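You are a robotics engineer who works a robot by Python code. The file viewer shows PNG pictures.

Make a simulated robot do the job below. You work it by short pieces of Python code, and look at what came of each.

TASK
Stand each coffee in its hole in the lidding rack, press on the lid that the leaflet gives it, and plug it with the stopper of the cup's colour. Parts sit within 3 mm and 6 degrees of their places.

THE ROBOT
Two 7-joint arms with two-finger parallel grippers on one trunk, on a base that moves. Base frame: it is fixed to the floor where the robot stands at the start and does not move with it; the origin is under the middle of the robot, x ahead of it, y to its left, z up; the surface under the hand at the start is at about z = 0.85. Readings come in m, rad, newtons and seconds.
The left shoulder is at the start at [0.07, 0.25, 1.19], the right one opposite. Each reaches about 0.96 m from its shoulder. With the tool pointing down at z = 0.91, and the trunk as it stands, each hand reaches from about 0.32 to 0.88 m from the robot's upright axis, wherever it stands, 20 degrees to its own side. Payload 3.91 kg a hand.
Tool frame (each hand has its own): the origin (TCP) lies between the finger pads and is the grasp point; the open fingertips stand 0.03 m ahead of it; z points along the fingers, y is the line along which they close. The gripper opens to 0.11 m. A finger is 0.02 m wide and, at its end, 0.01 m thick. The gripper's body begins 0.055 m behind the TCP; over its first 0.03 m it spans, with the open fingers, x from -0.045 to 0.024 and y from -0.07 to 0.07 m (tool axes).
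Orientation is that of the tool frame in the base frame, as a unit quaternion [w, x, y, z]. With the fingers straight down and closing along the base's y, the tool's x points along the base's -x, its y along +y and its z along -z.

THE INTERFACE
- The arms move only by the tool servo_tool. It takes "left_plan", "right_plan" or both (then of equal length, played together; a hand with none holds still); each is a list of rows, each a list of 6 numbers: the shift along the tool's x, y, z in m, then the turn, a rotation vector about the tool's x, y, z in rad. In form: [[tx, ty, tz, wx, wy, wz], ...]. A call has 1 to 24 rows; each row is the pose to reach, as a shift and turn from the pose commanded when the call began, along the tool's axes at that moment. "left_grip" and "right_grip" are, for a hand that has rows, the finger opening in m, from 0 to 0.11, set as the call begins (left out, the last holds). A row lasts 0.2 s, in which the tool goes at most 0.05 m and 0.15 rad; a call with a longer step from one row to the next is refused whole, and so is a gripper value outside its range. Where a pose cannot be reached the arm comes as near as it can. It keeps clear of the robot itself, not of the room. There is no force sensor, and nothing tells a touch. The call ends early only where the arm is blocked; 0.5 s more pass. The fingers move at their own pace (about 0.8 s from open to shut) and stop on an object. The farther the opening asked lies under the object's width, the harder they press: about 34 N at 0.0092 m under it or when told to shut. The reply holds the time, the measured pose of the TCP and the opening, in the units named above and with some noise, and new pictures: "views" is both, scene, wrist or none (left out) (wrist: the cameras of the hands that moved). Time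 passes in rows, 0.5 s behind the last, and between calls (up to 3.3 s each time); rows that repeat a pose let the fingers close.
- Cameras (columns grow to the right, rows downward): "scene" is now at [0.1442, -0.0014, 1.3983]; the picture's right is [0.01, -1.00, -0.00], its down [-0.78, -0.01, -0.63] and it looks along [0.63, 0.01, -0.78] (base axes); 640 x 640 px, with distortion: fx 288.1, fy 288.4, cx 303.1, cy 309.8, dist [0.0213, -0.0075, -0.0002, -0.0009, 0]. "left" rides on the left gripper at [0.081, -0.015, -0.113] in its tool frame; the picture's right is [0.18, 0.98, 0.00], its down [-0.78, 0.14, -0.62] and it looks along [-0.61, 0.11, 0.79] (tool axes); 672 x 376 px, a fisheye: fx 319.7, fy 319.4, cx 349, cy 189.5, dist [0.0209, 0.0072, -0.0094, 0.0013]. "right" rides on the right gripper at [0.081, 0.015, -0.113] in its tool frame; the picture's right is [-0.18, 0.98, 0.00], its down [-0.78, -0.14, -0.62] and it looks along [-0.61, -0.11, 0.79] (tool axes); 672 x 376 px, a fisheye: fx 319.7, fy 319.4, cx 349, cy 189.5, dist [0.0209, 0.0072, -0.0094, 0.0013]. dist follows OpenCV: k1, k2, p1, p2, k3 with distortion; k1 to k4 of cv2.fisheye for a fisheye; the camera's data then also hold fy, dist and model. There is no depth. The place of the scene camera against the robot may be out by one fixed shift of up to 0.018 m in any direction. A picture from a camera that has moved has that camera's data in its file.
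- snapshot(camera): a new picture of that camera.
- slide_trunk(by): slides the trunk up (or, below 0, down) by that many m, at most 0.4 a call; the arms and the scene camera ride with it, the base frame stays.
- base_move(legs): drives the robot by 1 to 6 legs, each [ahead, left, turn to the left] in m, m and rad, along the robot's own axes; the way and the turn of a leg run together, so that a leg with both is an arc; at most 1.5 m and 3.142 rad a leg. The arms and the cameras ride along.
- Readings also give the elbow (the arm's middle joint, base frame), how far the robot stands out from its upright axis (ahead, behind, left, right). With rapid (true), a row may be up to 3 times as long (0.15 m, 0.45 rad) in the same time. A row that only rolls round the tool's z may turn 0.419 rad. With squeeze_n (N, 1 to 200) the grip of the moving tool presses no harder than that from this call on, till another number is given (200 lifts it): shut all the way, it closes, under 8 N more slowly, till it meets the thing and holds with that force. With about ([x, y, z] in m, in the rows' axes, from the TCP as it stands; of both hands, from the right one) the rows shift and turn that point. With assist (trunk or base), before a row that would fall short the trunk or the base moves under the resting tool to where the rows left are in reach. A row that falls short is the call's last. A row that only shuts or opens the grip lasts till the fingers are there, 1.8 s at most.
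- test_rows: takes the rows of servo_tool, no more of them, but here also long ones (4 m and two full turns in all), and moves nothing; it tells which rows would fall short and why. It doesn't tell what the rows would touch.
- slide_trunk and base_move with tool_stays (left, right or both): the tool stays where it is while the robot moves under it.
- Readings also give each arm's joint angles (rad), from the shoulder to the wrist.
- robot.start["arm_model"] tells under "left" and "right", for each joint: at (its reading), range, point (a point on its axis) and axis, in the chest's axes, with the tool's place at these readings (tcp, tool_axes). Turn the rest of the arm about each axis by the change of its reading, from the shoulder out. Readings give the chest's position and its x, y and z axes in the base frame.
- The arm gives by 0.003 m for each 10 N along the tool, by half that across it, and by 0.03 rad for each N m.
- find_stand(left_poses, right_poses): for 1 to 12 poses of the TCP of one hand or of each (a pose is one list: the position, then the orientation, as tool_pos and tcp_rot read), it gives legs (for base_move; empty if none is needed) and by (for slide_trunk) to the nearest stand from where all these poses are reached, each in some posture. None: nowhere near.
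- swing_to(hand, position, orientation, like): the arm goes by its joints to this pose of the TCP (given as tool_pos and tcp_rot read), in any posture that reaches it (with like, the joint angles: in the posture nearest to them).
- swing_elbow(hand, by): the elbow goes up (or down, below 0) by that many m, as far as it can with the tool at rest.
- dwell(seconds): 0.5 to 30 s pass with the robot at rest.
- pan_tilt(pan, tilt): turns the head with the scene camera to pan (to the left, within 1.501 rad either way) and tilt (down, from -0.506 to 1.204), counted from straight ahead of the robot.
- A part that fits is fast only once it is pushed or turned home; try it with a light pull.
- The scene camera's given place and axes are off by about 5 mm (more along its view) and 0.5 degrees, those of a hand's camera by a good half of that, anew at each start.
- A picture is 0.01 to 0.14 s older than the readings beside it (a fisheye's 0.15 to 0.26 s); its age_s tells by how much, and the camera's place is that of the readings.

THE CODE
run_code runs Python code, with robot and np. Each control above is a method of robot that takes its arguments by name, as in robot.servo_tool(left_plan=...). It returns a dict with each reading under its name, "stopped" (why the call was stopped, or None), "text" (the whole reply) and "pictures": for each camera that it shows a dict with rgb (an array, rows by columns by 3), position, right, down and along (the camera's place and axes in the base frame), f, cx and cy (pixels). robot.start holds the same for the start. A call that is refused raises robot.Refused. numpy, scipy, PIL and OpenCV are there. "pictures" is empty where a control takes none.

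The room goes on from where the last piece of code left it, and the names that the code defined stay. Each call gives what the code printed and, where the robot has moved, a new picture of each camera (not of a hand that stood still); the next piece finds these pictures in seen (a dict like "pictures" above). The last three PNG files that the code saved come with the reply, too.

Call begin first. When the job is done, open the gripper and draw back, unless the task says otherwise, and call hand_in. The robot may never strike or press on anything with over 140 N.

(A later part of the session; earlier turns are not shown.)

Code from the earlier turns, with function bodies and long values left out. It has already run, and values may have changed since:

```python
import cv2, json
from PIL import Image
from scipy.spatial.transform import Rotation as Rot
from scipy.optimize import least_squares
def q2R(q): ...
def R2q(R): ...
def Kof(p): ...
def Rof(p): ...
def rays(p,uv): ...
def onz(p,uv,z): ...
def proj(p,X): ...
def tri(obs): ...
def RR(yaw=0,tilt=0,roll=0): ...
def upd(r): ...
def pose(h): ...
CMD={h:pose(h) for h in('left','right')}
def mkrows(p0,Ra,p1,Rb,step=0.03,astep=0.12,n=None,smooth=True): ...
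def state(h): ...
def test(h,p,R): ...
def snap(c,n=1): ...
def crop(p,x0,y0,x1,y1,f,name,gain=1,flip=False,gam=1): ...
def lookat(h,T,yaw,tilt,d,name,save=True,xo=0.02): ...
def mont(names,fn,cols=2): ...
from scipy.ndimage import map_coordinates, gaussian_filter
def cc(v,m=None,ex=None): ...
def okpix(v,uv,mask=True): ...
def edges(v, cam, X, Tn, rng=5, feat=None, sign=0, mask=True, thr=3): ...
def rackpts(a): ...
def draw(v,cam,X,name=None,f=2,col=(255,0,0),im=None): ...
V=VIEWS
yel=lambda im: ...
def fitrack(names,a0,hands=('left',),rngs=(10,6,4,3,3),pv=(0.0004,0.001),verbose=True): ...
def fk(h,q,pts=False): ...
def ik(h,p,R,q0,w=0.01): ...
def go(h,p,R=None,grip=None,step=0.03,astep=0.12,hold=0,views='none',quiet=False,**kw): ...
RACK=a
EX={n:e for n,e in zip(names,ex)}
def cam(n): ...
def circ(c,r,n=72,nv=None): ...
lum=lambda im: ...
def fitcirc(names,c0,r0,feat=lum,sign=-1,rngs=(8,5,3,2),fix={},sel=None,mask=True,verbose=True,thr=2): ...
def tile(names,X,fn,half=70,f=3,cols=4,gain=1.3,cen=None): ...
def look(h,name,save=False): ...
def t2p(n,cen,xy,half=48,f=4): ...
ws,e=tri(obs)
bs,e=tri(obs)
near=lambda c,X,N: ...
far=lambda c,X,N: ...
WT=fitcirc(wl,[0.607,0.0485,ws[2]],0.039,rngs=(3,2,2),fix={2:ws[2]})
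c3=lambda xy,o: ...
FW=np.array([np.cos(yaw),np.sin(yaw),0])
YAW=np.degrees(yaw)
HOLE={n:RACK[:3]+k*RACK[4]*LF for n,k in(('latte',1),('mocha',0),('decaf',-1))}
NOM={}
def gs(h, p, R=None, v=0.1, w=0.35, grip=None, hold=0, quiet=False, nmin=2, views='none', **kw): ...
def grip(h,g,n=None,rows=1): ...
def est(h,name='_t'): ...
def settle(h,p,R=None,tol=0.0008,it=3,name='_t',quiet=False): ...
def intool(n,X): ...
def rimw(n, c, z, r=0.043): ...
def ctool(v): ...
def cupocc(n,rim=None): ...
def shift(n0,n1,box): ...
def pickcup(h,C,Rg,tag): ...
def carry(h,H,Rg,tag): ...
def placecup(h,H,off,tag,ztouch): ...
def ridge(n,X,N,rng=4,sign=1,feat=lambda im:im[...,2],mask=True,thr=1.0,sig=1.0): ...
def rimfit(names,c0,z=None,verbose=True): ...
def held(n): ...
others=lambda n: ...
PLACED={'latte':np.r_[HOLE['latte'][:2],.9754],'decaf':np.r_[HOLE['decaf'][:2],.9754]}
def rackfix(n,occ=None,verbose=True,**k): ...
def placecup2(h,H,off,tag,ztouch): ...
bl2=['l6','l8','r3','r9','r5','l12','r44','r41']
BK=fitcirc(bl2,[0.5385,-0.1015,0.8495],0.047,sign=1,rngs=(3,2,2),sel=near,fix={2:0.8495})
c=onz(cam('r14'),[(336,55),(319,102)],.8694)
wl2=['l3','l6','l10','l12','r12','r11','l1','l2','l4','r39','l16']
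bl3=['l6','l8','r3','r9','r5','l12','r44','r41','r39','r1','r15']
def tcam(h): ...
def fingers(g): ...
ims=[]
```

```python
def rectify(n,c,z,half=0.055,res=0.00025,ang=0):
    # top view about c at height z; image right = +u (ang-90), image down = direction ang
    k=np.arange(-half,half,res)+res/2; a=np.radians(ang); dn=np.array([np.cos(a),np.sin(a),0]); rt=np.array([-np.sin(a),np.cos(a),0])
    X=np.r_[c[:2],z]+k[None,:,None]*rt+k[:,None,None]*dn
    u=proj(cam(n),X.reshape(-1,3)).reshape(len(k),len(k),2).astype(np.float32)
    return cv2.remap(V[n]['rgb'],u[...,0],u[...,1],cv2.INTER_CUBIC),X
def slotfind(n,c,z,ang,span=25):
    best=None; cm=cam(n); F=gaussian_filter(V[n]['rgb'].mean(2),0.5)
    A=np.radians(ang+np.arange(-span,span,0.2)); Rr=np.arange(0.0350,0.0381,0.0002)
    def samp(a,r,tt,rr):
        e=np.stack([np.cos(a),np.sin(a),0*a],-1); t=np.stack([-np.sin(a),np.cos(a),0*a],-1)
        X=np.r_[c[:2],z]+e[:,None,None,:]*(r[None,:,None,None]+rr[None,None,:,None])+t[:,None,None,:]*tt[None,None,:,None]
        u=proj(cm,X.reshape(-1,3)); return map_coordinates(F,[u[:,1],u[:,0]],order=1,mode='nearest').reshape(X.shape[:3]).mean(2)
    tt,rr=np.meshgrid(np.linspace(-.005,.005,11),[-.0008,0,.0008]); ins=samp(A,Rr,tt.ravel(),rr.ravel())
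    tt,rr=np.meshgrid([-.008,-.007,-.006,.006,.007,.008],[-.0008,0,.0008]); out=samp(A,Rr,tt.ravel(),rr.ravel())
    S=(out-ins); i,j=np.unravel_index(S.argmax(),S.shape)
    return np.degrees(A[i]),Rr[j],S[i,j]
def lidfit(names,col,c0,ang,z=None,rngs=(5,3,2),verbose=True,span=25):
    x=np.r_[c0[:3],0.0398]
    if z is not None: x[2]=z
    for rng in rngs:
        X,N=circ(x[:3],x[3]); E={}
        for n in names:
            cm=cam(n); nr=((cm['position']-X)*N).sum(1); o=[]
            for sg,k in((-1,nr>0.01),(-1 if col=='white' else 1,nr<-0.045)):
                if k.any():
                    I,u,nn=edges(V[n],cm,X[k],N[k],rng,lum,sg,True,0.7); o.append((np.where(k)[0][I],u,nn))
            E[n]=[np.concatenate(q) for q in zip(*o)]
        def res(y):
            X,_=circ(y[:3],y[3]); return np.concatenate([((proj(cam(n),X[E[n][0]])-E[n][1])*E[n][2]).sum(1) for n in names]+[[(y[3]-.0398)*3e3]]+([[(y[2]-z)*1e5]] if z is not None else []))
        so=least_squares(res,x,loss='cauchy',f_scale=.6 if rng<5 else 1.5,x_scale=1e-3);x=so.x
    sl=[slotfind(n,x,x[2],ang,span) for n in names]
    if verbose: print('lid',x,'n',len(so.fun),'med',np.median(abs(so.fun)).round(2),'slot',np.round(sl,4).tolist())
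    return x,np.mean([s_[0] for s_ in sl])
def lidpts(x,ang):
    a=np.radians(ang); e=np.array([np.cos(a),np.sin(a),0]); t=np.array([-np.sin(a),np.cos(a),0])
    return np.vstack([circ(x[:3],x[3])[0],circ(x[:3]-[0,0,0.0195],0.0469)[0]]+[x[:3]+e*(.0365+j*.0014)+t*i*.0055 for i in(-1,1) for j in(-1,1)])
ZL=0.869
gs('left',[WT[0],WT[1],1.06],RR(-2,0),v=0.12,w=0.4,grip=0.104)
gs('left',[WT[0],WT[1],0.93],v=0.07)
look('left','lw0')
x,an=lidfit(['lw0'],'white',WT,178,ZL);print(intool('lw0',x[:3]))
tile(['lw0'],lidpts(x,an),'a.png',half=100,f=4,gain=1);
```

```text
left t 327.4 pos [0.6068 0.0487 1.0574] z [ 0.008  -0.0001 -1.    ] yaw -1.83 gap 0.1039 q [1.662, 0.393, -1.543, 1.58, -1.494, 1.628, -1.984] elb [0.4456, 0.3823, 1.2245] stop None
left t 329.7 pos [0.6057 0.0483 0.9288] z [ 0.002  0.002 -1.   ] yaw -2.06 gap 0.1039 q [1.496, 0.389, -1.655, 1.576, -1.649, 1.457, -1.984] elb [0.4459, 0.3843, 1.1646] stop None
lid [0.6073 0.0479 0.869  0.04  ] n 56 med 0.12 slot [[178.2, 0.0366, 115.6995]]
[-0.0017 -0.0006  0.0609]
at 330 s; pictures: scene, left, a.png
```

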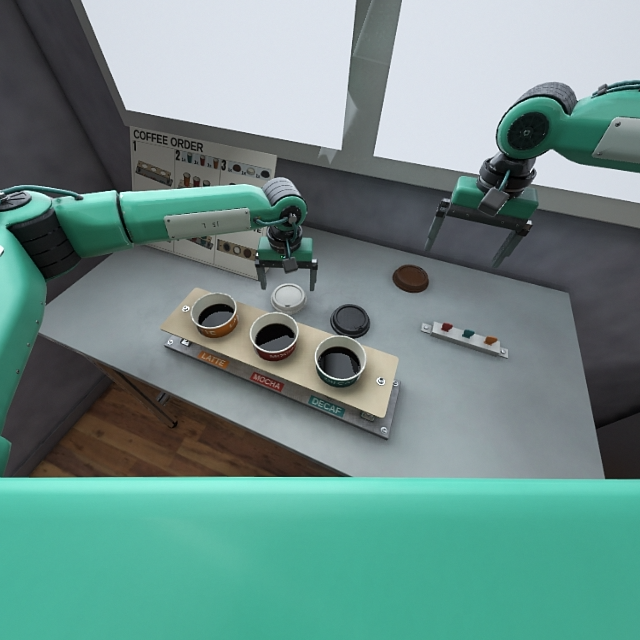

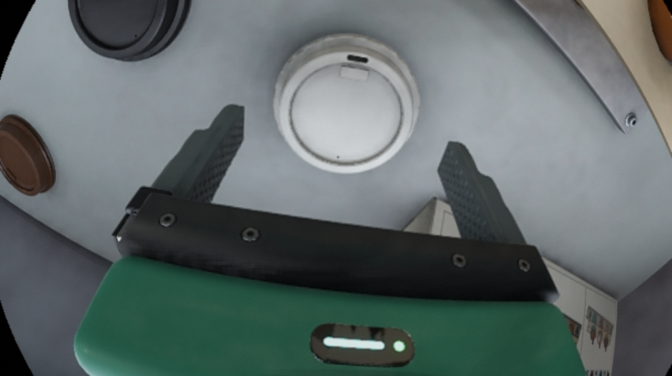

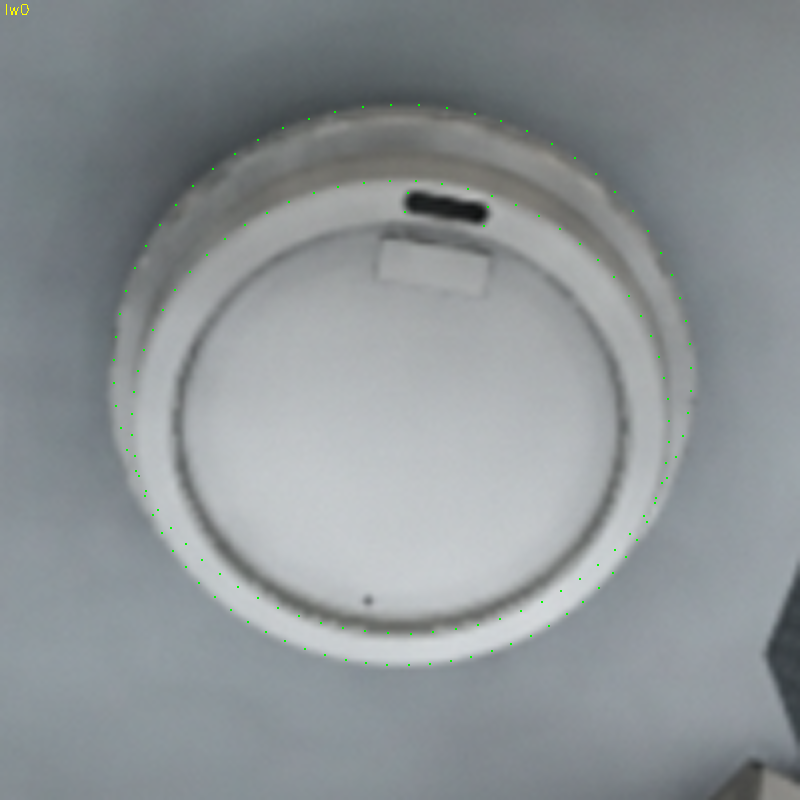

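```python
def picklid(h,col,x,an,tag,zt=0.8895,N=7):
    n=tag+'0'
    for i,z in enumerate((0.905,zt,zt)):
        p,R=ctool(V[n]); d=np.r_[x[:2]-p[:2],z-0.5*(p[2]+V[n]['tp'][2])]
        if i==2 and np.linalg.norm(d)<0.001: break
        gs(h,CMD[h][0]+d*(0.8 if i==2 else 1),v=0.04,quiet=True)
        n=tag+str(i+1); look(h,n); x,an=lidfit([n],col,x,an,ZL); e=intool(n,x[:3]); print('in tool',e,V[n]['tp'][2])
        assert np.hypot(e[0],e[1])<0.004
    grip(h,0.090,N); grip(h,0.070,N,rows=7)
    n=tag+'c'; look(h,n); x,an=lidfit([n],col,x,an,ZL); e=intool(n,x[:3]); print('gripped',e,V[n]['tp'][2])
    gs(h,CMD[h][0]+[0,0,0.03],v=0.04)
    look(h,tag+'d'); p,R=ctool(V[tag+'d'])
    x2,an2=lidfit([tag+'d'],col,p+R@e,an,(p+R@e)[2]); e2=intool(tag+'d',x2[:3]); print('lifted',e2)
    Image.fromarray(np.hstack([crop(V[q],230,40,470,250,3,None,1.2 if col=='white' else 1.8) for q in(n,tag+'d')])).save('a.png')
    ya=np.degrees(np.arctan2(R[1,0],R[0,0]))
    return e2,(an2-ya+180)%360-180
eW,aW=picklid('left','white',x,an,'lw');print(eW,aW)
```

```text
lid [0.6071 0.0478 0.869  0.0397] n 56 med 0.17 slot [[178.0, 0.0364, 113.1944]]
in tool [0.0016 0.0007 0.0346] 0.9032
lid [0.6069 0.0483 0.869  0.0398] n 56 med 0.19 slot [[178.2, 0.0364, 106.8581]]
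in tool [0.0004 0.0001 0.0204] 0.8881
left t 334.1 pos [0.6075 0.0488 0.8884] z [-0.0001 -0.004  -1.    ] yaw -2.06 gap 0.0909 q [1.442, 0.377, -1.679, 1.541, -1.691, 1.407, -1.997] elb [0.4472, 0.3788, 1.1411] stop None
left t 336.5 pos [0.6073 0.0487 0.8884] z [ 0.006  -0.0021 -1.    ] yaw -2.06 gap 0.0807 q [1.442, 0.377, -1.681, 1.545, -1.695, 1.405, -1.993] elb [0.4472, 0.3788, 1.1411] stop None
lid [0.6066 0.0476 0.869  0.04  ] n 56 med 0.2 slot [[178.2, 0.0366, 120.8927]]
gripped [ 0.0001 -0.0007  0.0214] 0.8884
left t 338.2 pos [0.6077 0.0474 0.9196] z [ 0.006  -0.0021 -1.    ] yaw -2.06 gap 0.0807 q [1.482, 0.387, -1.656, 1.567, -1.662, 1.445, -1.988] elb [0.4441, 0.3812, 1.1613] stop None
lid [0.607  0.0471 0.8995 0.04  ] n 54 med 0.23 slot [[178.2, 0.0368, 87.1213]]
lifted [ 0.     -0.0007  0.0214]
[ 0.     -0.0007  0.0214] 0.2832164639081043
at 339 s; pictures: scene, left, a.png
```

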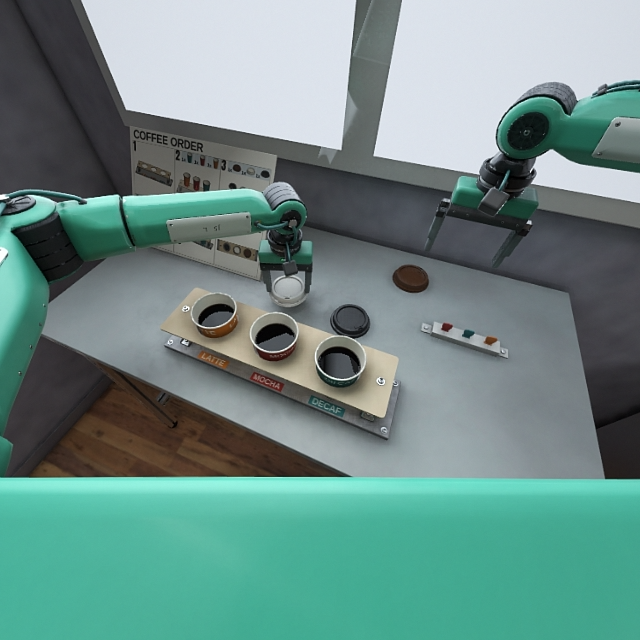

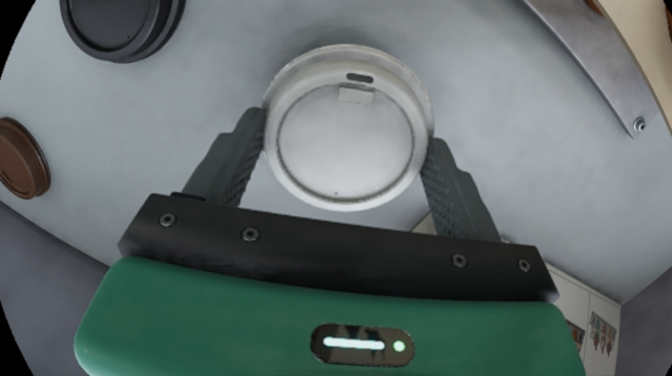

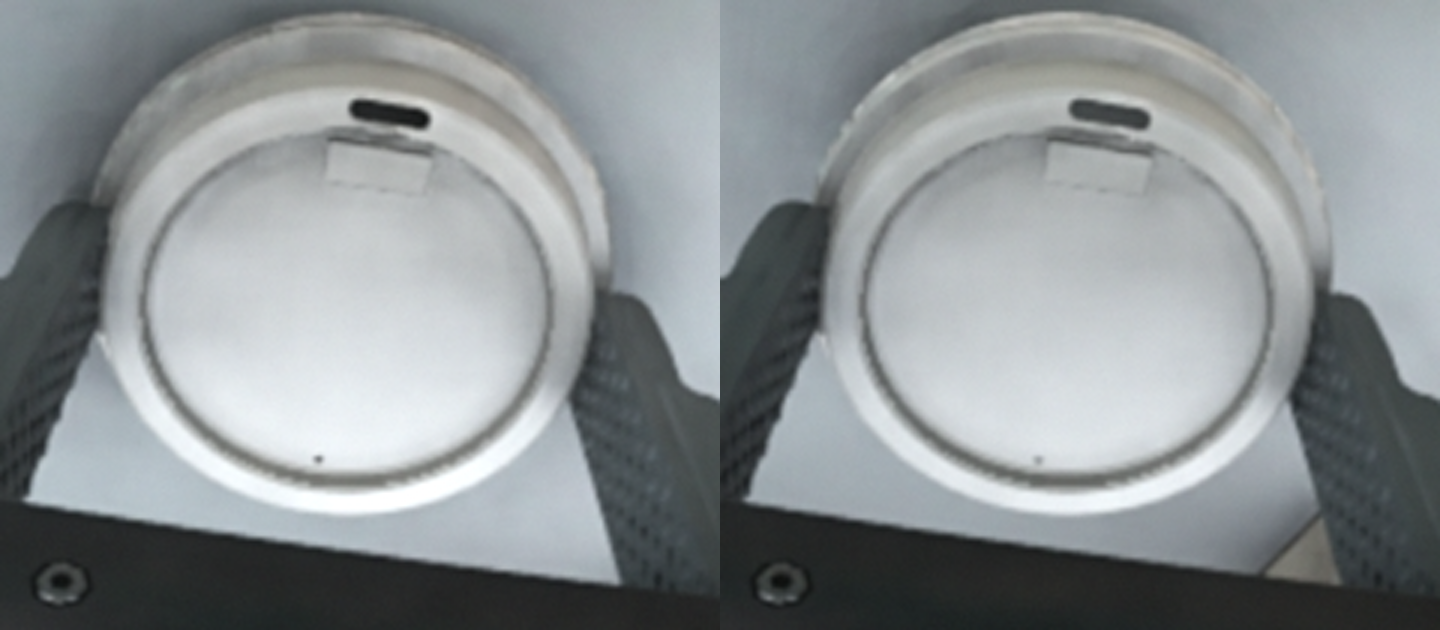

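```python
RIMS={}
for k in PLACED:
    x,X=rimfit(['l16'],PLACED[k],.9754,False); RIMS[k]=X; PLACED[k]=x[:3]
LIDS={}
TH=np.linspace(0,2*np.pi,72,endpoint=False); NN=np.c_[np.cos(TH),np.sin(TH),0*TH]
def outside(occ,u,m=4):
    if not occ or not len(u): return np.ones(len(u),bool)
    return np.array([[cv2.pointPolygonTest(cv2.convexHull(np.float32(o)),(float(p[0]),float(p[1])),True)<-m for p in u] for o in occ]).all(0)
def lidocc(n,e):
    p,R=ctool(V[n]); c=p+R@e
    return proj(cam(n),np.vstack([circ(c,0.041)[0],circ(c-[0,0,0.0195],0.048)[0]]))
def cupoccs(n,skip=None):
    oc=[]
    for k,c in PLACED.items():
        if k==skip: continue
        P=[circ(c,0.046)[0],circ(c-[0,0,0.037],0.039)[0]]
        if k in LIDS: P+=[circ(c+[0,0,0.016],0.041)[0],circ(c-[0,0,0.004],0.048)[0]]
        oc.append(proj(cam(n),np.vstack(P)))
    return oc
def scenefix(n,occ=[],skip=(),verbose=True,rngs=(6,3.5,2),pv=(0.0012,0.0015)):
    v=V[n]; X,N=rackpts(RACK); EX[n]=np.zeros(6)
    for rng in rngs:
        c=cam(n); I,u,nn=edges(v,c,X,N,rng,feat=yel,sign=-1)
        k=outside(list(occ)+cupoccs(n),u); P=[X[I][k]];U=[u[k]];NNs=[nn[k]]; cnt={'rack':int(k.sum())}
        for name,XR in RIMS.items():
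            if name in skip: continue
            if name in LIDS:
                col,lx=LIDS[name][:2]; XR,_=circ(lx[:3],lx[3]); nr=((c['position']-XR)*NN).sum(1); o=[]
                for sg,k in((-1,nr>0.01),(-1 if col=='white' else 1,nr<-0.045)):
                    if k.any():
                        I,u,nn=edges(v,c,XR[k],NN[k],min(rng,4),lum,sg,True,0.7); o.append((np.where(k)[0][I],u,nn))
                I,u,nn=[np.concatenate(q) for q in zip(*o)]
            else: I,u,nn=ridge(n,XR,NN,rng)
            k=outside(list(occ),u); P.append(XR[I][k]);U.append(u[k]);NNs.append(nn[k]); cnt[name]=int(k.sum())
        P,U,NNs=map(np.vstack,(P,U,NNs))
        def res(e): return np.r_[((proj(cc(v,None,e),P)-U)*NNs).sum(1)/0.5,e/np.r_[[pv[0]]*3,[pv[1]]*3]]
        so=least_squares(lambda e:(lambda r:np.r_[np.sign(r[:-6])*np.sqrt(np.log1p((r[:-6]/(1.5 if rng<5 else 4))**2))*(1.5 if rng<5 else 4),r[-6:]])(res(e)),EX[n],x_scale=1e-3); EX[n]=so.x
    if verbose: print('fix',n,cnt,round(float(np.median(np.abs(so.fun[:-6])))*.5,2),(EX[n][:3]*1000).round(1),np.degrees(EX[n][3:]).round(2))
scenefix('l16')
Rl=RR(YAW-aW,0); C=PLACED['mocha']
gs('left',[CMD['left'][0][0],CMD['left'][0][1],1.06],v=0.08,quiet=True)
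gs('left',np.r_[(C+FW*0.075)[:2],1.06],Rl,v=0.1,w=0.4)
look('left','lw5'); scenefix('lw5',[lidocc('lw5',eW)],skip=('mocha',))
gs('left',np.r_[C[:2],1.04],Rl,v=0.06)
look('left','lw6'); scenefix('lw6',[lidocc('lw6',eW)])
p,R=ctool(V['lw6']); print('lid-cup',(p+R@eW-C)*1000,R[:,2],np.degrees(np.arctan2(R[1,0],R[0,0])))
draw(V['lw6'],cam('lw6'),np.vstack([rackpts(RACK)[0]]+list(RIMS.values())),'a.png');
```

```text
fix l16 {'rack': 90, 'latte': 58, 'decaf': 61, 'mocha': 72} 0.08 [0.8 0.4 0.2] [ 0.03 -0.   -0.12]
left t 342.4 pos [0.4929 0.0339 1.0587] z [ 0.0063  0.0007 -1.    ] yaw -23.54 gap 0.0807 q [1.653, 0.44, -1.518, 1.929, -1.482, 1.627, -2.059] elb [0.4394, 0.4023, 1.2271] stop None
fix lw5 {'rack': 57, 'latte': 51, 'decaf': 23} 0.12 [-0.8  0.4 -0.2] [-0.01 -0.07 -0.07]
left t 344.7 pos [0.4255 0.0655 1.0389] z [ 0.0063  0.0007 -1.    ] yaw -23.43 gap 0.0807 q [1.634, 0.536, -1.536, 2.169, -1.497, 1.595, -1.915] elb [0.4245, 0.4364, 1.2188] stop None
fix lw6 {'rack': 50, 'latte': 52, 'decaf': 61, 'mocha': 0} 0.12 [ 1.9 -0.5 -0.8] [-0.01  0.02 -0.04]
lid-cup [-0.9776  1.8894 42.2613] [ 0.005   0.0011 -1.    ] 156.44836542516168
at 345 s; pictures: scene, left, a.png
```

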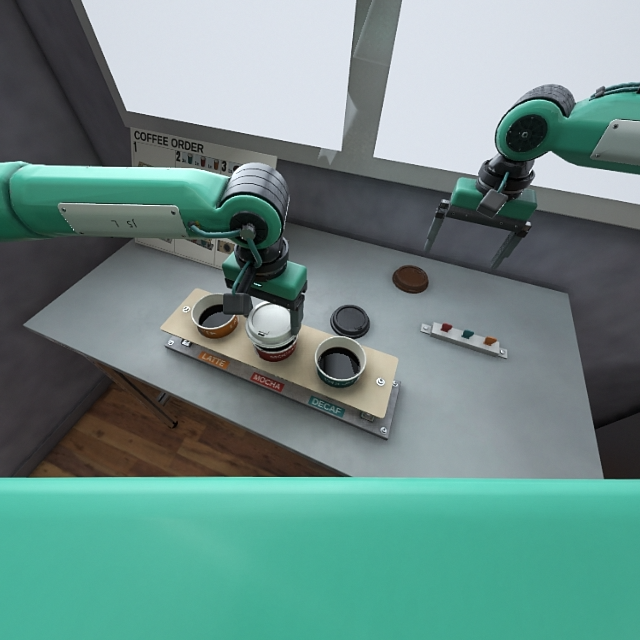

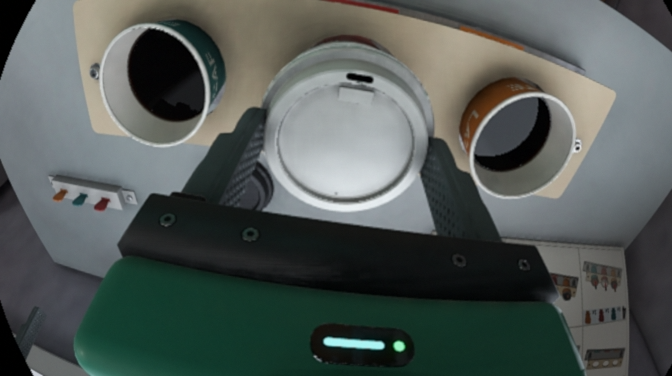

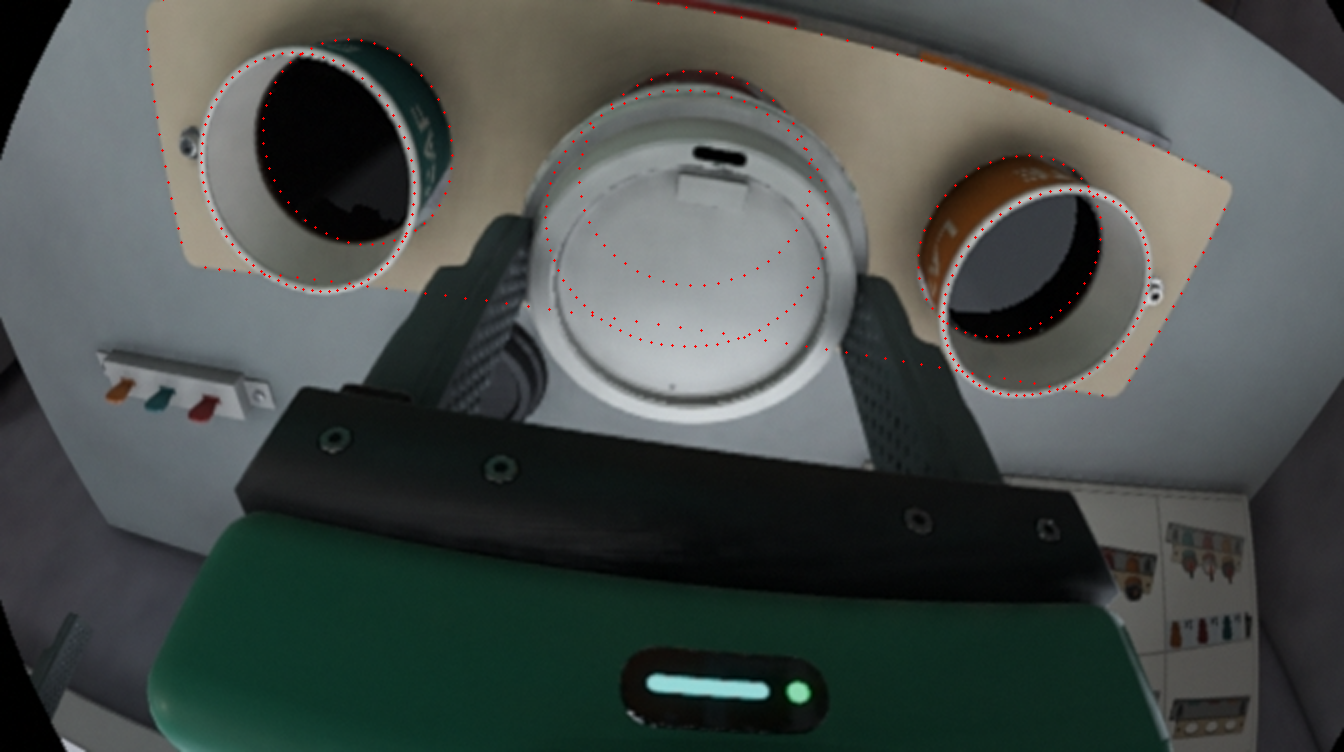

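```python
x,X=rimfit(['lw5'],C,.9754); print((x[:3]-C)*1000)
def align(h,e,T,n,occf,skip=(),Rt=None,tol=0.0005,it=4,gain=0.85,v=0.02):
    # bring tool point e to world point T
    for i in range(it+1):
        look(h,n); scenefix(n,occf(n),skip,False); p,R=ctool(V[n]); d=np.array(T)-(p+R@e)
        w=Rot.from_matrix(Rt@R.T).as_rotvec() if Rt is not None else np.zeros(3)
        print('  err',(-d*1000).round(2),'rot',(-np.degrees(w)).round(2))
        if (np.hypot(d[0],d[1])<tol and abs(d[2])<0.0012) or i==it: break
        if np.linalg.norm(w)<0.008: w*=0
        g=gain if np.linalg.norm(d[:2])<0.003 else 1
        gs(h,CMD[h][0]+d*[g,g,1],Rot.from_rotvec(w).as_matrix()@CMD[h][1],v=v,quiet=True)
    return p,R
p,R=align('left',eW,C+[0,0,0.0245],'lw7',lambda n:[lidocc(n,eW)],('mocha',),Rl)
```

```text
rim [0.425  0.0628 0.9754 0.043 ] oval mm 1.5 n 25 med 0.06
[-0.8198  0.1196  0.    ]
  err [-0.88  1.82 17.83] rot [ 0.06 -0.28 -0.21]
  err [ 0.19 -1.08  0.38] rot [ 0.04 -0.31 -0.22]
  err [ 0.33 -0.42 -1.02] rot [ 0.04 -0.33 -0.22]
  err [-0.45  0.22  0.53] rot [ 0.02 -0.39 -0.21]
at 350 s; pictures: scene, left
```

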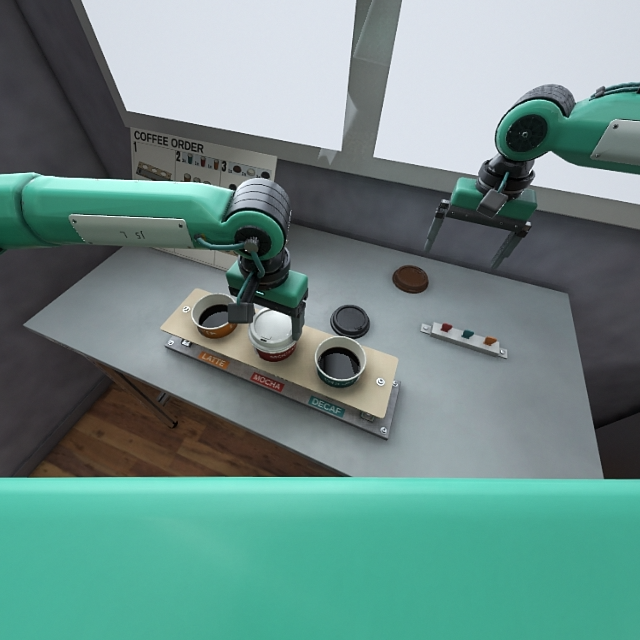

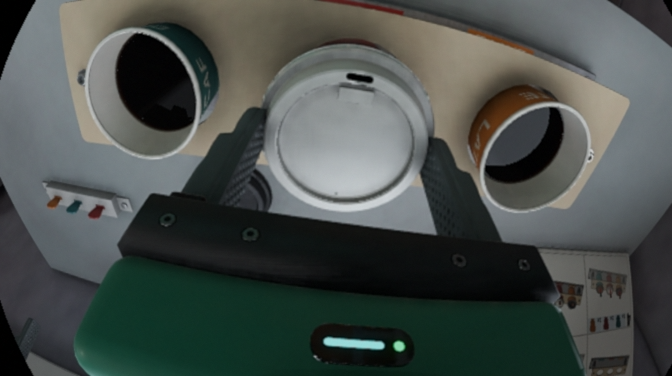

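```python
def pressstep(h,e,C,ref,n,dz,skip,z0,boxes=((335,68,385,108),(320,185,380,215)),dxy=(0,0)):
    gs(h,CMD[h][0]+[dxy[0],dxy[1],-dz],v=0.01,quiet=True)
    look(h,n); scenefix(n,[lidocc(n,e)],skip,False); p,R=ctool(V[n]); d=(p+R@e-C)*1000
    lag=(p[2]-CMD[h][0][2]-z0)*1000
    print(n,'lid-cup',d.round(1),'lag',round(lag,1),'lag(read)',round((V[n]['tp'][2]-CMD[h][0][2]-z0)*1000,1),'slip',[shift(ref,n,b).round(1) for b in boxes],'gap',V[n]['gap'],'tilt',np.degrees(R[:2,2]).round(1))
    return lag,d
z0=p[2]-CMD['left'][0][2]; print(z0)
for i in range(9):
    lag,d=pressstep('left',eW,C,'lw7','lwp%d'%i,0.002,('mocha',),z0)
    if lag>4: break
```

```text
-0.000979444521043371
lwp0 lid-cup [-0.3  0.6 22.9] lag -0.1 lag(read) -0.7 slip [array([-0.,  0.], dtype=float32), array([ 0., -0.], dtype=float32)] gap 0.0807 tilt [0.4 0. ]
lwp1 lid-cup [-0.2  0.2 20.3] lag -0.7 lag(read) -2.0 slip [array([-0.1,  0. ], dtype=float32), array([-0., -0.], dtype=float32)] gap 0.0807 tilt [0.3 0. ]
lwp2 lid-cup [-0.2 -0.3 18.2] lag -0.8 lag(read) -1.7 slip [array([-0.,  0.], dtype=float32), array([ 0.1, -0. ], dtype=float32)] gap 0.0807 tilt [0.3 0. ]
lwp3 lid-cup [-0.   0.2 16.2] lag -0.8 lag(read) -1.5 slip [array([-0. ,  0.1], dtype=float32), array([ 0.1, -0. ], dtype=float32)] gap 0.0807 tilt [0.3 0. ]
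lwp4 lid-cup [-0.1  0.1 14.9] lag -0.1 lag(read) -0.4 slip [array([0., 0.], dtype=float32), array([ 0.1, -0. ], dtype=float32)] gap 0.0807 tilt [0.3 0. ]
lwp5 lid-cup [-0.4 -0.4 13.5] lag 0.4 lag(read) -0.6 slip [array([0.1, 0.2], dtype=float32), array([0.1, 0. ], dtype=float32)] gap 0.081 tilt [ 0.3 -0. ]
lwp6 lid-cup [-0.2 -0.3 13.2] lag 2.2 lag(read) 1.2 slip [array([0. , 0.3], dtype=float32), array([-0. ,  0.1], dtype=float32)] gap 0.0808 tilt [ 0.3 -0.1]
lwp7 lid-cup [-0.1 -0.3 12. ] lag 2.9 lag(read) 2.1 slip [array([0.2, 0.9], dtype=float32), array([0.1, 1.4], dtype=float32)] gap 0.0809 tilt [ 0.4 -0.1]
lwp8 lid-cup [-0.4  0.2 11.7] lag 4.7 lag(read) 3.7 slip [array([0., 1.], dtype=float32), array([0.2, 1.7], dtype=float32)] gap 0.0809 tilt [ 0.4 -0.2]
at 360 s; pictures: scene, left
```

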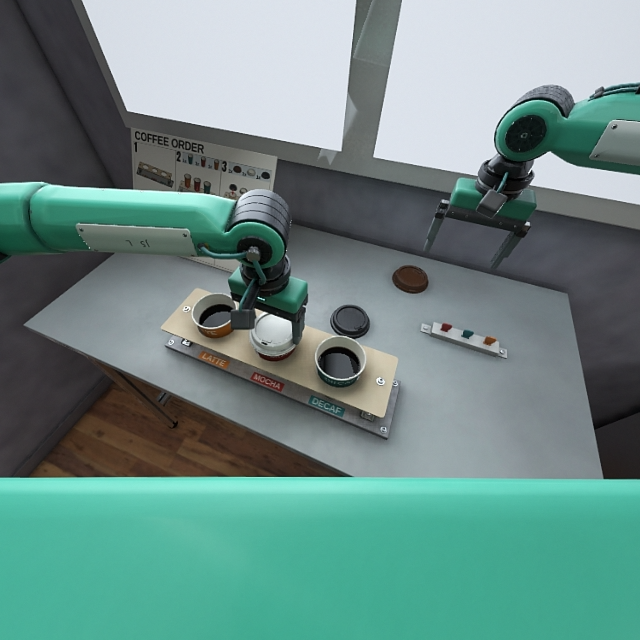

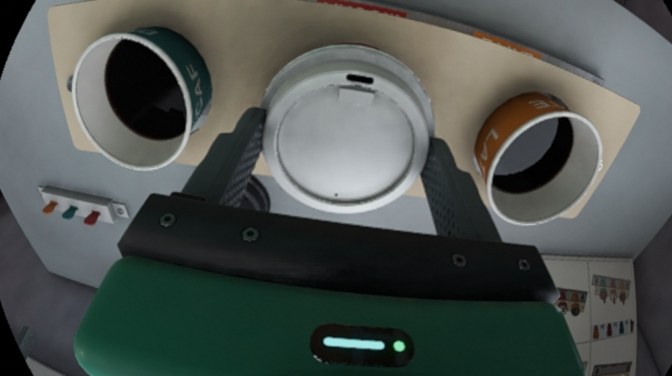

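```python
for i in range(9,14):
    lag,d=pressstep('left',eW,C,'lw7','lwp%d'%i,0.0015,('mocha',),z0)
    if lag>9.5: break
```

```text
lwp9 lid-cup [-0.3  0.5 11.7] lag 6.1 lag(read) 5.0 slip [array([0., 1.], dtype=float32), array([0.2, 1.8], dtype=float32)] gap 0.0809 tilt [ 0.4 -0.2]
lwp10 lid-cup [-0.4  0.5 11.6] lag 7.6 lag(read) 6.5 slip [array([0., 1.], dtype=float32), array([0.2, 1.8], dtype=float32)] gap 0.0809 tilt [ 0.4 -0.2]
lwp11 lid-cup [-0.3  0.5 11.5] lag 9.0 lag(read) 7.9 slip [array([0.1, 1.1], dtype=float32), array([0.2, 1.8], dtype=float32)] gap 0.0809 tilt [ 0.4 -0.2]
lwp12 lid-cup [-0.3  0.4 11.5] lag 10.5 lag(read) 9.4 slip [array([0.2, 1.1], dtype=float32), array([0.2, 1.8], dtype=float32)] gap 0.0809 tilt [ 0.5 -0.2]
at 364 s; pictures: scene
```

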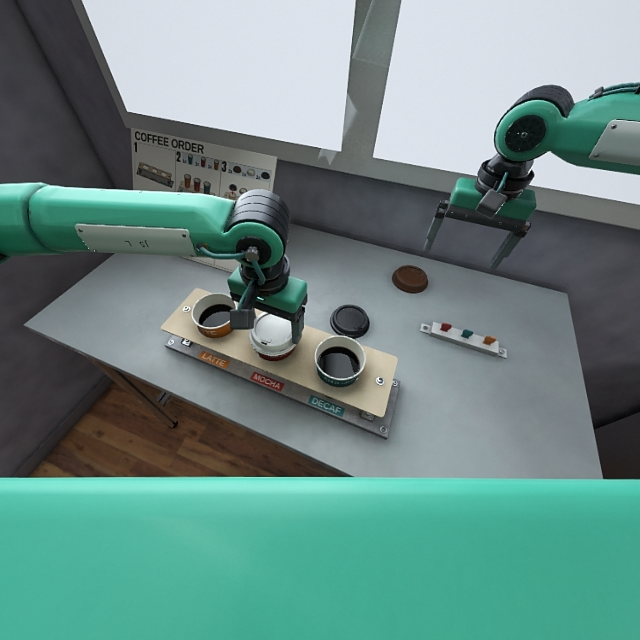

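```python
def sview(name):
    p=dict(robot.snapshot(camera='scene')['pictures']['scene']); p['rgb']=p['rgb'].astype(np.float32); p['h']='scene'; V[name]=p; return p
lag,d=pressstep('left',eW,C,'lw7','lwq0',-0.0115,('mocha',),z0); sview('s0')
lag,d=pressstep('left',eW,C,'lw7','lwq1',-0.003,('mocha',),z0)
lag,d=pressstep('left',eW,C,'lw7','lwq2',-0.004,('mocha',),z0); sview('s1')
Image.fromarray(np.vstack([np.hstack([crop(V[n],235,305,315,375,9,None,1.4) for n in('s0','s1')]),np.hstack([crop(V[n],270,20,430,100,4.5,None,1.4) for n in('lwq0','lwq2')])])).save('a.png')
```

```text
lwq0 lid-cup [ 0.6  0.6 11.8] lag -0.7 lag(read) -2.1 slip [array([0.2, 0.7], dtype=float32), array([0.1, 1.7], dtype=float32)] gap 0.0809 tilt [ 0.2 -0.1]
lwq1 lid-cup [-0.2 -0.  13.4] lag -2.2 lag(read) -1.3 slip [array([0.1, 0.7], dtype=float32), array([0.2, 1.6], dtype=float32)] gap 0.0809 tilt [0.3 0.1]
lwq2 lid-cup [-0.3  0.8 18. ] lag -1.5 lag(read) -1.3 slip [array([0.1, 0.6], dtype=float32), array([0.1, 1.6], dtype=float32)] gap 0.0806 tilt [0.3 0. ]
at 369 s; pictures: scene, left, a.png
```

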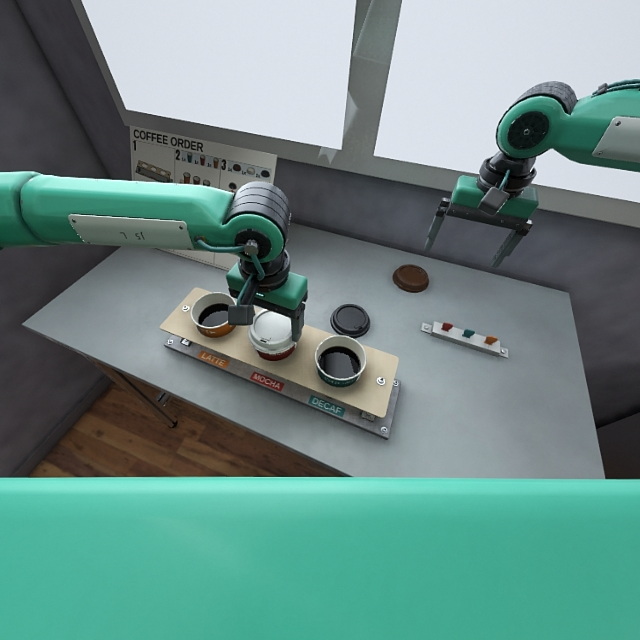

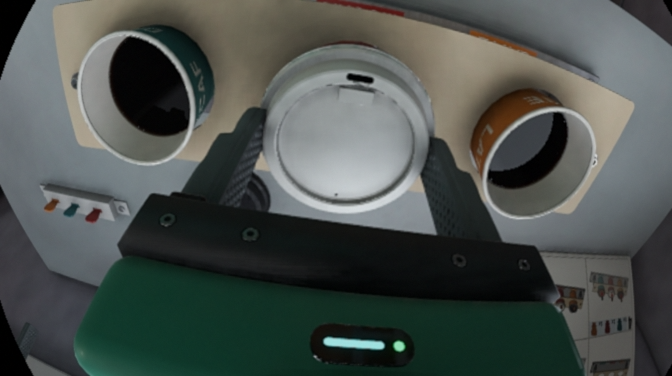

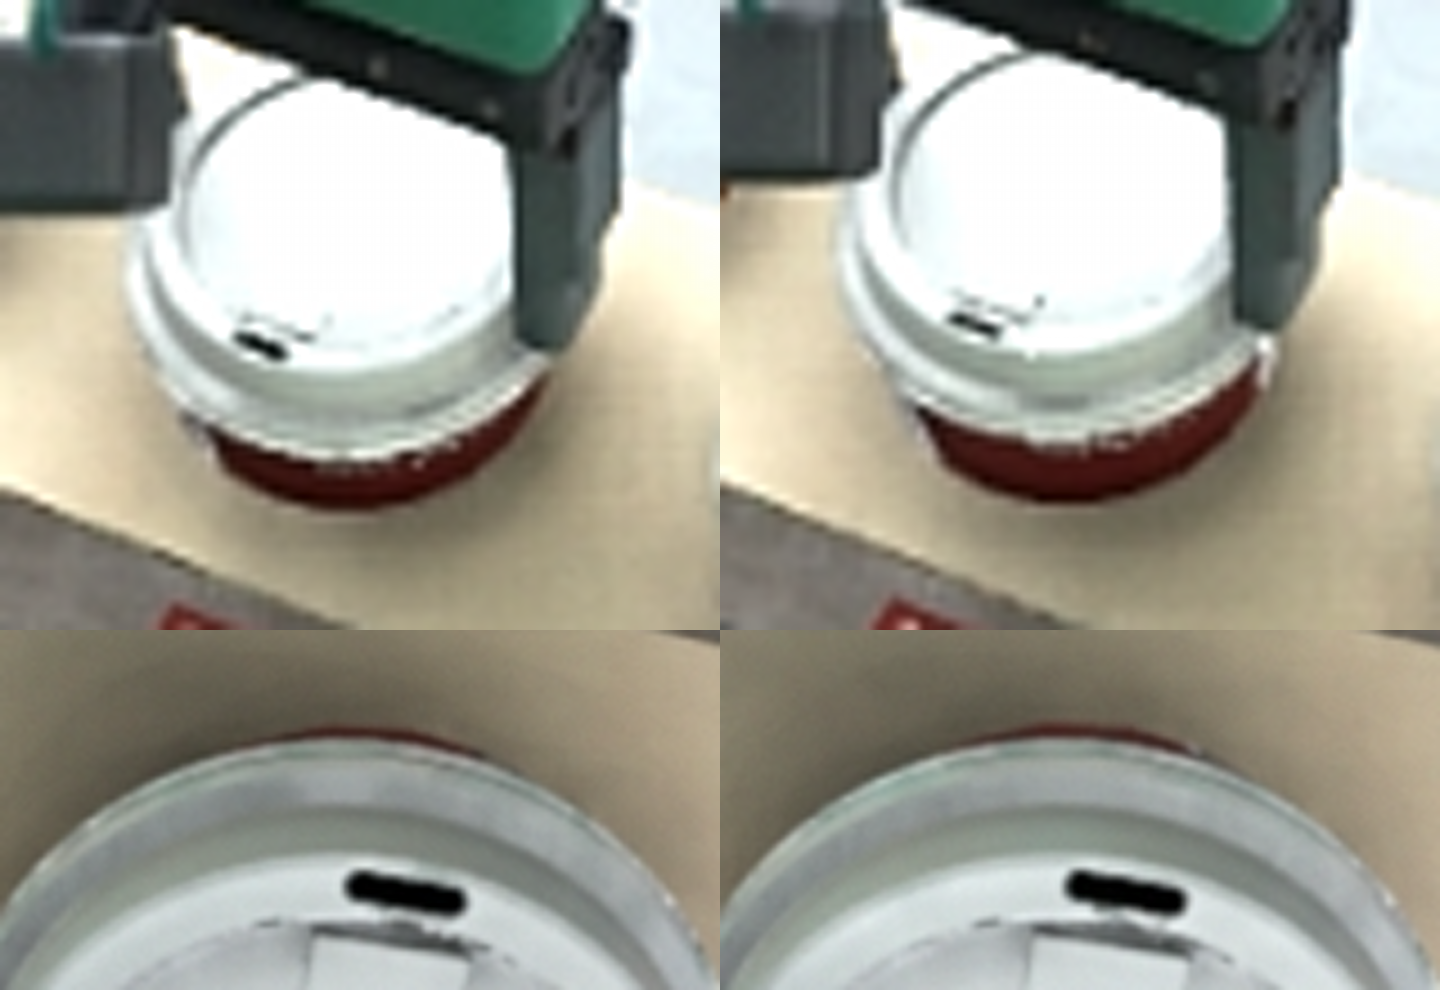

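```python
eW2=eW+[0,0,-0.0014]; H=HOLE['mocha']
p,R=align('left',eW2,np.r_[H[:2],0.9754+0.0132+0.003],'lwr',lambda n:[lidocc(n,eW2)],('mocha',),Rl,it=3)
z0=p[2]-CMD['left'][0][2]; Hc=np.r_[H[:2],0.9754]
lag,d=pressstep('left',eW2,Hc,'lwq2','lws',(p+R@eW2)[2]-0.9886+0.0015,('mocha',),z0)
grip('left',0.090,7,rows=3)
gs('left',CMD['left'][0]+[0,0,0.07],v=0.06)
look('left','lwt'); PLACED['mocha']=Hc; scenefix('lwt',[],('mocha',))
gs('left',[0.45,0.02,1.09],RR(-23,-8),v=0.08)
look('left','lwu'); scenefix('lwu',[],('mocha',))
x,an=lidfit(['lwt','lwu'],'white',Hc+[0,0,.0132],YAW+180); print((x[:3]-Hc)*1000,an-YAW-180)
LIDS['mocha']=('white',x,an)
tile(['lwt','lwu'],lidpts(x,an),'a.png',half=90,f=4,gain=1);
```

```text
err [-0.44 -1.27  3.11] rot [ 0.04 -0.29 -0.23]
  err [-0.15 -0.55 -0.34] rot [ 0.02 -0.32 -0.22]
  err [-0.9   0.23  0.31] rot [ 0.02 -0.34 -0.22]
  err [ 0.01 -0.16  0.48] rot [ 0.04 -0.32 -0.21]
lws lid-cup [ 0.6  0.2 13.3] lag 1.6 lag(read) 0.4 slip [array([-0.1,  0.1], dtype=float32), array([ 0.1, -0.1], dtype=float32)] gap 0.0806 tilt [ 0.3 -0.1]
left t 375.4 pos [0.4269 0.0661 1.0074] z [ 0.002  -0.0004 -1.    ] yaw -23.54 gap 0.0899 q [1.607, 0.538, -1.59, 2.168, -1.552, 1.552, -1.922] elb [0.4205, 0.4384, 1.2042] stop None
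left t 377.0 pos [0.4278 0.0659 1.0798] z [ 0.002  -0.0004 -1.    ] yaw -23.54 gap 0.0897 q [1.705, 0.534, -1.484, 2.143, -1.396, 1.637, -1.932] elb [0.4208, 0.4375, 1.2428] stop None
fix lwt {'rack': 62, 'latte': 58, 'decaf': 72} 0.1 [-0.2 -1.1  0.7] [-0.04  0.05 -0.05]
left t 378.7 pos [0.4515 0.0227 1.0885] z [-0.1254  0.0542 -0.9906] yaw -23.14 gap 0.0897 q [1.703, 0.384, -1.485, 1.927, -1.286, 1.709, -1.977] elb [0.445, 0.3805, 1.2447] stop None
fix lwu {'rack': 82, 'latte': 72, 'decaf': 48} 0.08 [-0.7  0.2  0.2] [ 0.01 -0.09 -0.17]
lid [0.4262 0.0657 0.9911 0.0399] n 80 med 0.37 slot [[157.7297, 0.0366, 138.4139], [157.9297, 0.036, 77.2184]]
[ 0.2042  0.874  15.7173] 0.899999999999892
at 379 s; pictures: scene, left, a.png
```

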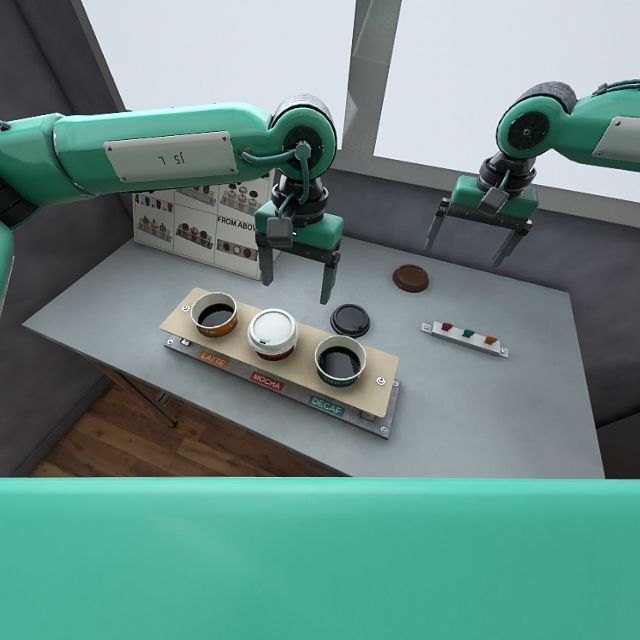

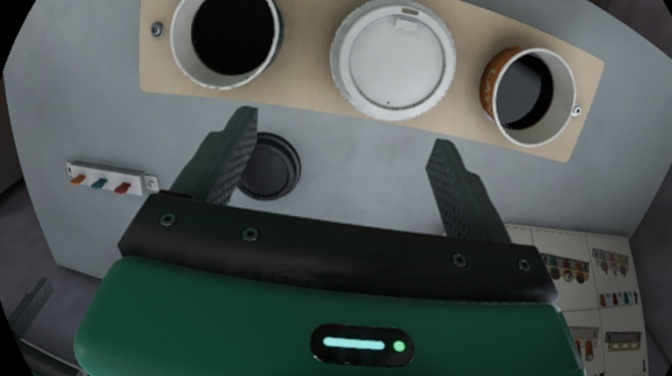

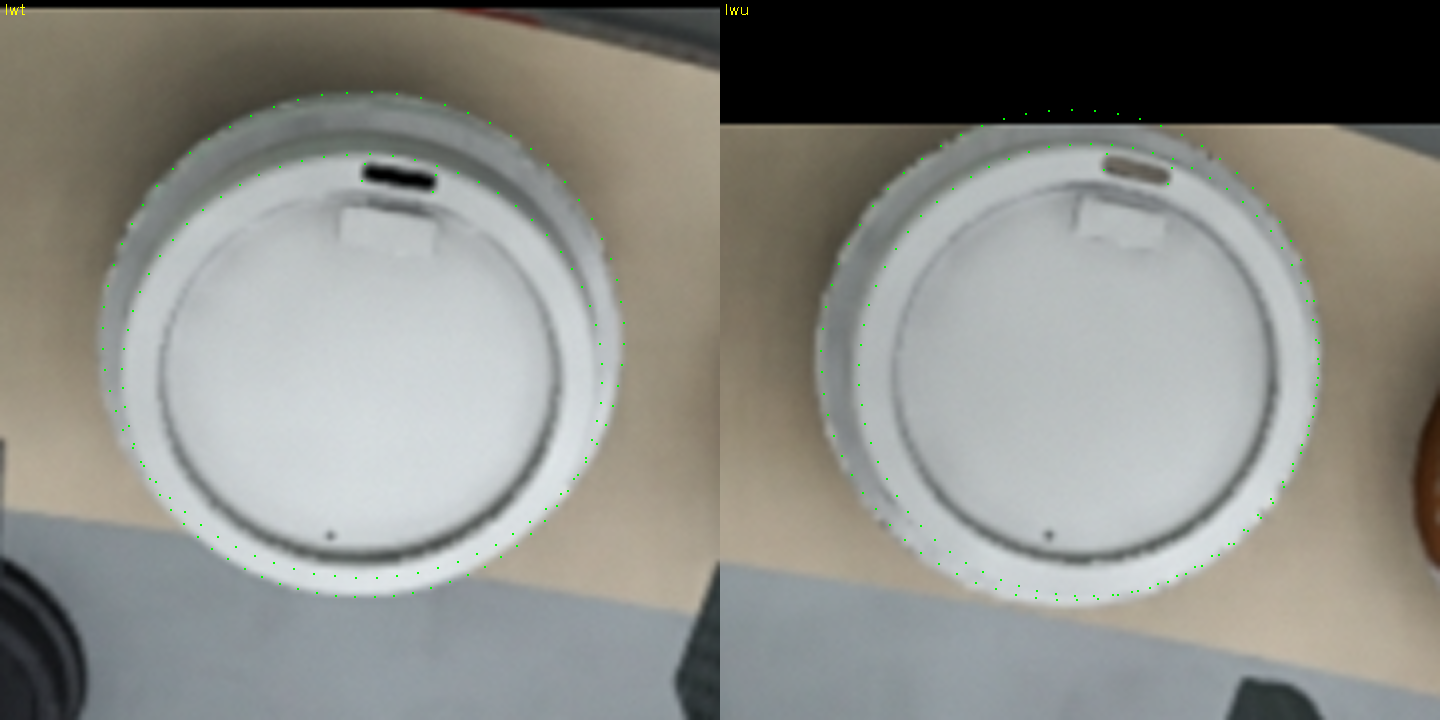

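```python
x,an=lidfit(['lwt'],'white',Hc+[0,0,.0132],YAW+180,0.989); print((x[:3]-Hc)*1000,an-YAW-180)
LIDS['mocha']=('white',x,an); PLACED['mocha']=np.r_[x[:2],.9754]
gs('left',[BK[0],BK[1],1.06],RR(27.7,0),v=0.12,w=0.4,grip=0.104)
gs('left',[BK[0],BK[1],0.93],v=0.07)
look('left','lb0')
x,an=lidfit(['lb0'],'black',BK,207.7,ZL);print(intool('lb0',x[:3]))
tile(['lb0'],lidpts(x,an),'a.png',half=100,f=4,gain=1.8);
```

```text
lid [0.4268 0.0651 0.989  0.0401] n 55 med 0.12 slot [[157.1297, 0.0368, 137.967]]
[ 0.8105  0.3367 13.6   ] 0.19999999999990337
left t 382.0 pos [ 0.5398 -0.1017  1.0589] z [ 0.0044 -0.001  -1.    ] yaw 27.29 gap 0.104 q [1.724, 0.091, -1.597, 1.534, -1.426, 1.56, -1.223] elb [0.4663, 0.2677, 1.2532] stop None
left t 384.5 pos [ 0.5391 -0.1023  0.9284] z [ 0.0044 -0.001  -1.    ] yaw 27.29 gap 0.104 q [1.553, 0.075, -1.728, 1.527, -1.59, 1.407, -1.211] elb [0.4701, 0.2638, 1.1775] stop None
lid [ 0.5403 -0.1     0.869   0.04  ] n 55 med 0.28 slot [[206.9, 0.0376, 16.0801]]
[-0.002  -0.0001  0.0616]
at 385 s; pictures: scene, left, a.png
```

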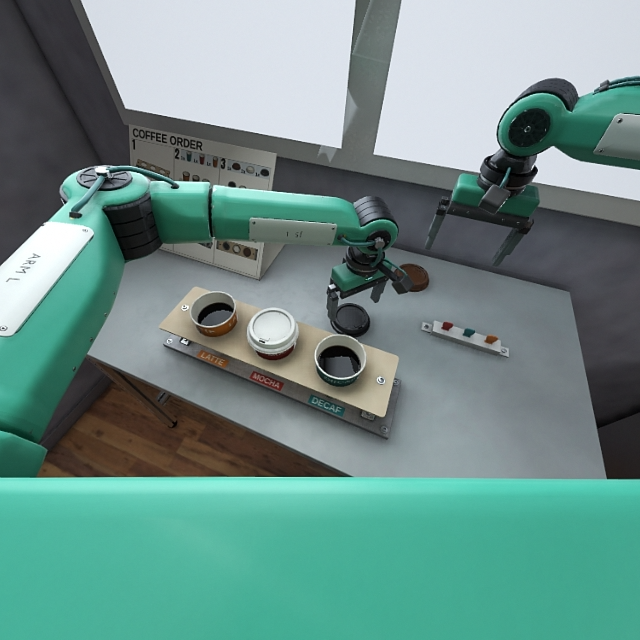

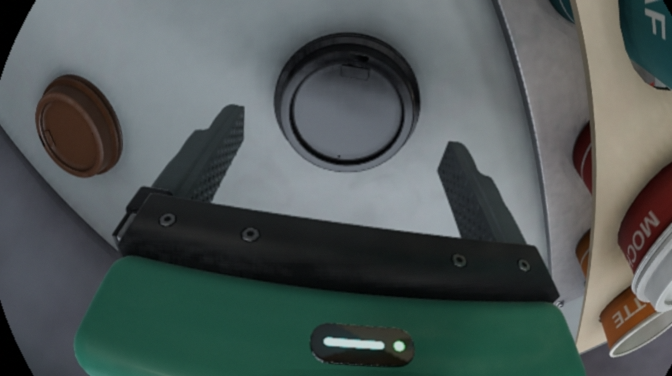

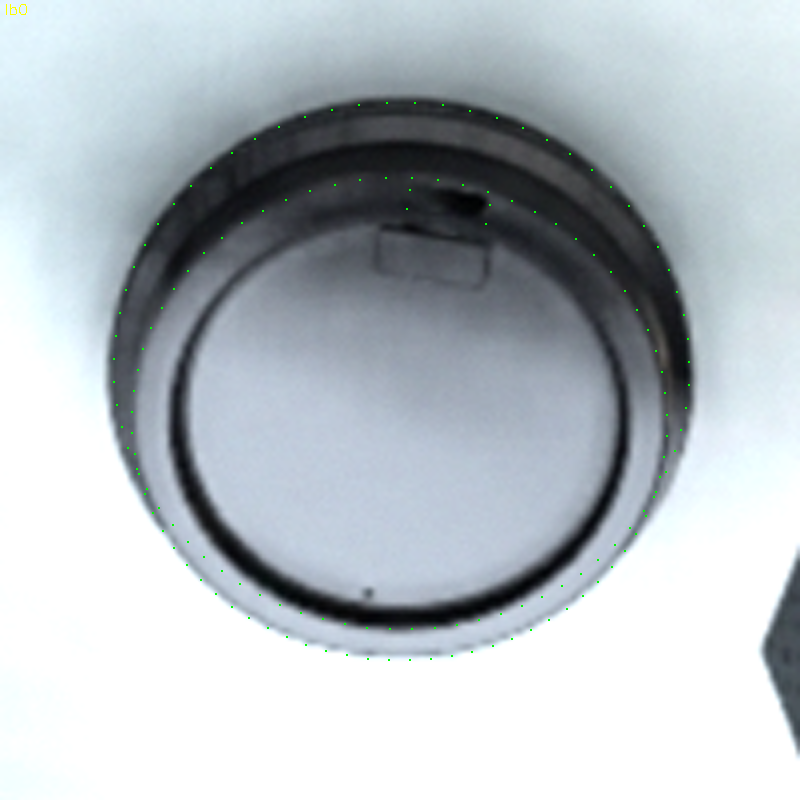

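```python
eB,aB=picklid('left','black',x,an,'lb');print(eB,aB)
```

```text
lid [ 0.5407 -0.1014  0.869   0.0397] n 55 med 0.27 slot [[207.5, 0.0374, 14.0825]]
in tool [ 0.0011 -0.0029  0.036 ] 0.9059
lid [ 0.5392 -0.1023  0.869   0.0394] n 53 med 0.26 slot [[207.7, 0.0374, 22.5518]]
in tool [0.0003 0.0008 0.0187] 0.8886
lid [ 0.5398 -0.1017  0.869   0.0398] n 55 med 0.26 slot [[208.1, 0.0378, 15.6628]]
in tool [0.0007 0.0013 0.0209] 0.8893
left t 390.2 pos [ 0.5412 -0.102   0.8892] z [ 0.0019  0.0005 -1.    ] yaw 27.66 gap 0.0914 q [1.504, 0.061, -1.778, 1.489, -1.627, 1.354, -1.216] elb [0.4705, 0.2546, 1.1629] stop None
left t 392.6 pos [ 0.5403 -0.1004  0.8892] z [ 0.0039  0.001  -1.    ] yaw 27.66 gap 0.0811 q [1.504, 0.063, -1.778, 1.492, -1.63, 1.351, -1.215] elb [0.4705, 0.2546, 1.1629] stop None
lid [ 0.5395 -0.1027  0.869   0.0398] n 52 med 0.18 slot [[207.7, 0.0378, 16.248]]
gripped [ 0.0002 -0.0006  0.0209] 0.8892
left t 394.5 pos [ 0.5406 -0.1028  0.9187] z [ 0.0053  0.0034 -1.    ] yaw 27.77 gap 0.0811 q [1.545, 0.066, -1.747, 1.51, -1.595, 1.389, -1.21] elb [0.4692, 0.2586, 1.181] stop None
lid [ 0.5409 -0.1042  0.8989  0.0397] n 50 med 0.2 slot [[225.1, 0.0372, 18.6829]]
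lifted [ 0.0001 -0.0005  0.0209]
[ 0.0001 -0.0005  0.0209] 17.431552054802978
at 395 s; pictures: scene, left, a.png
```

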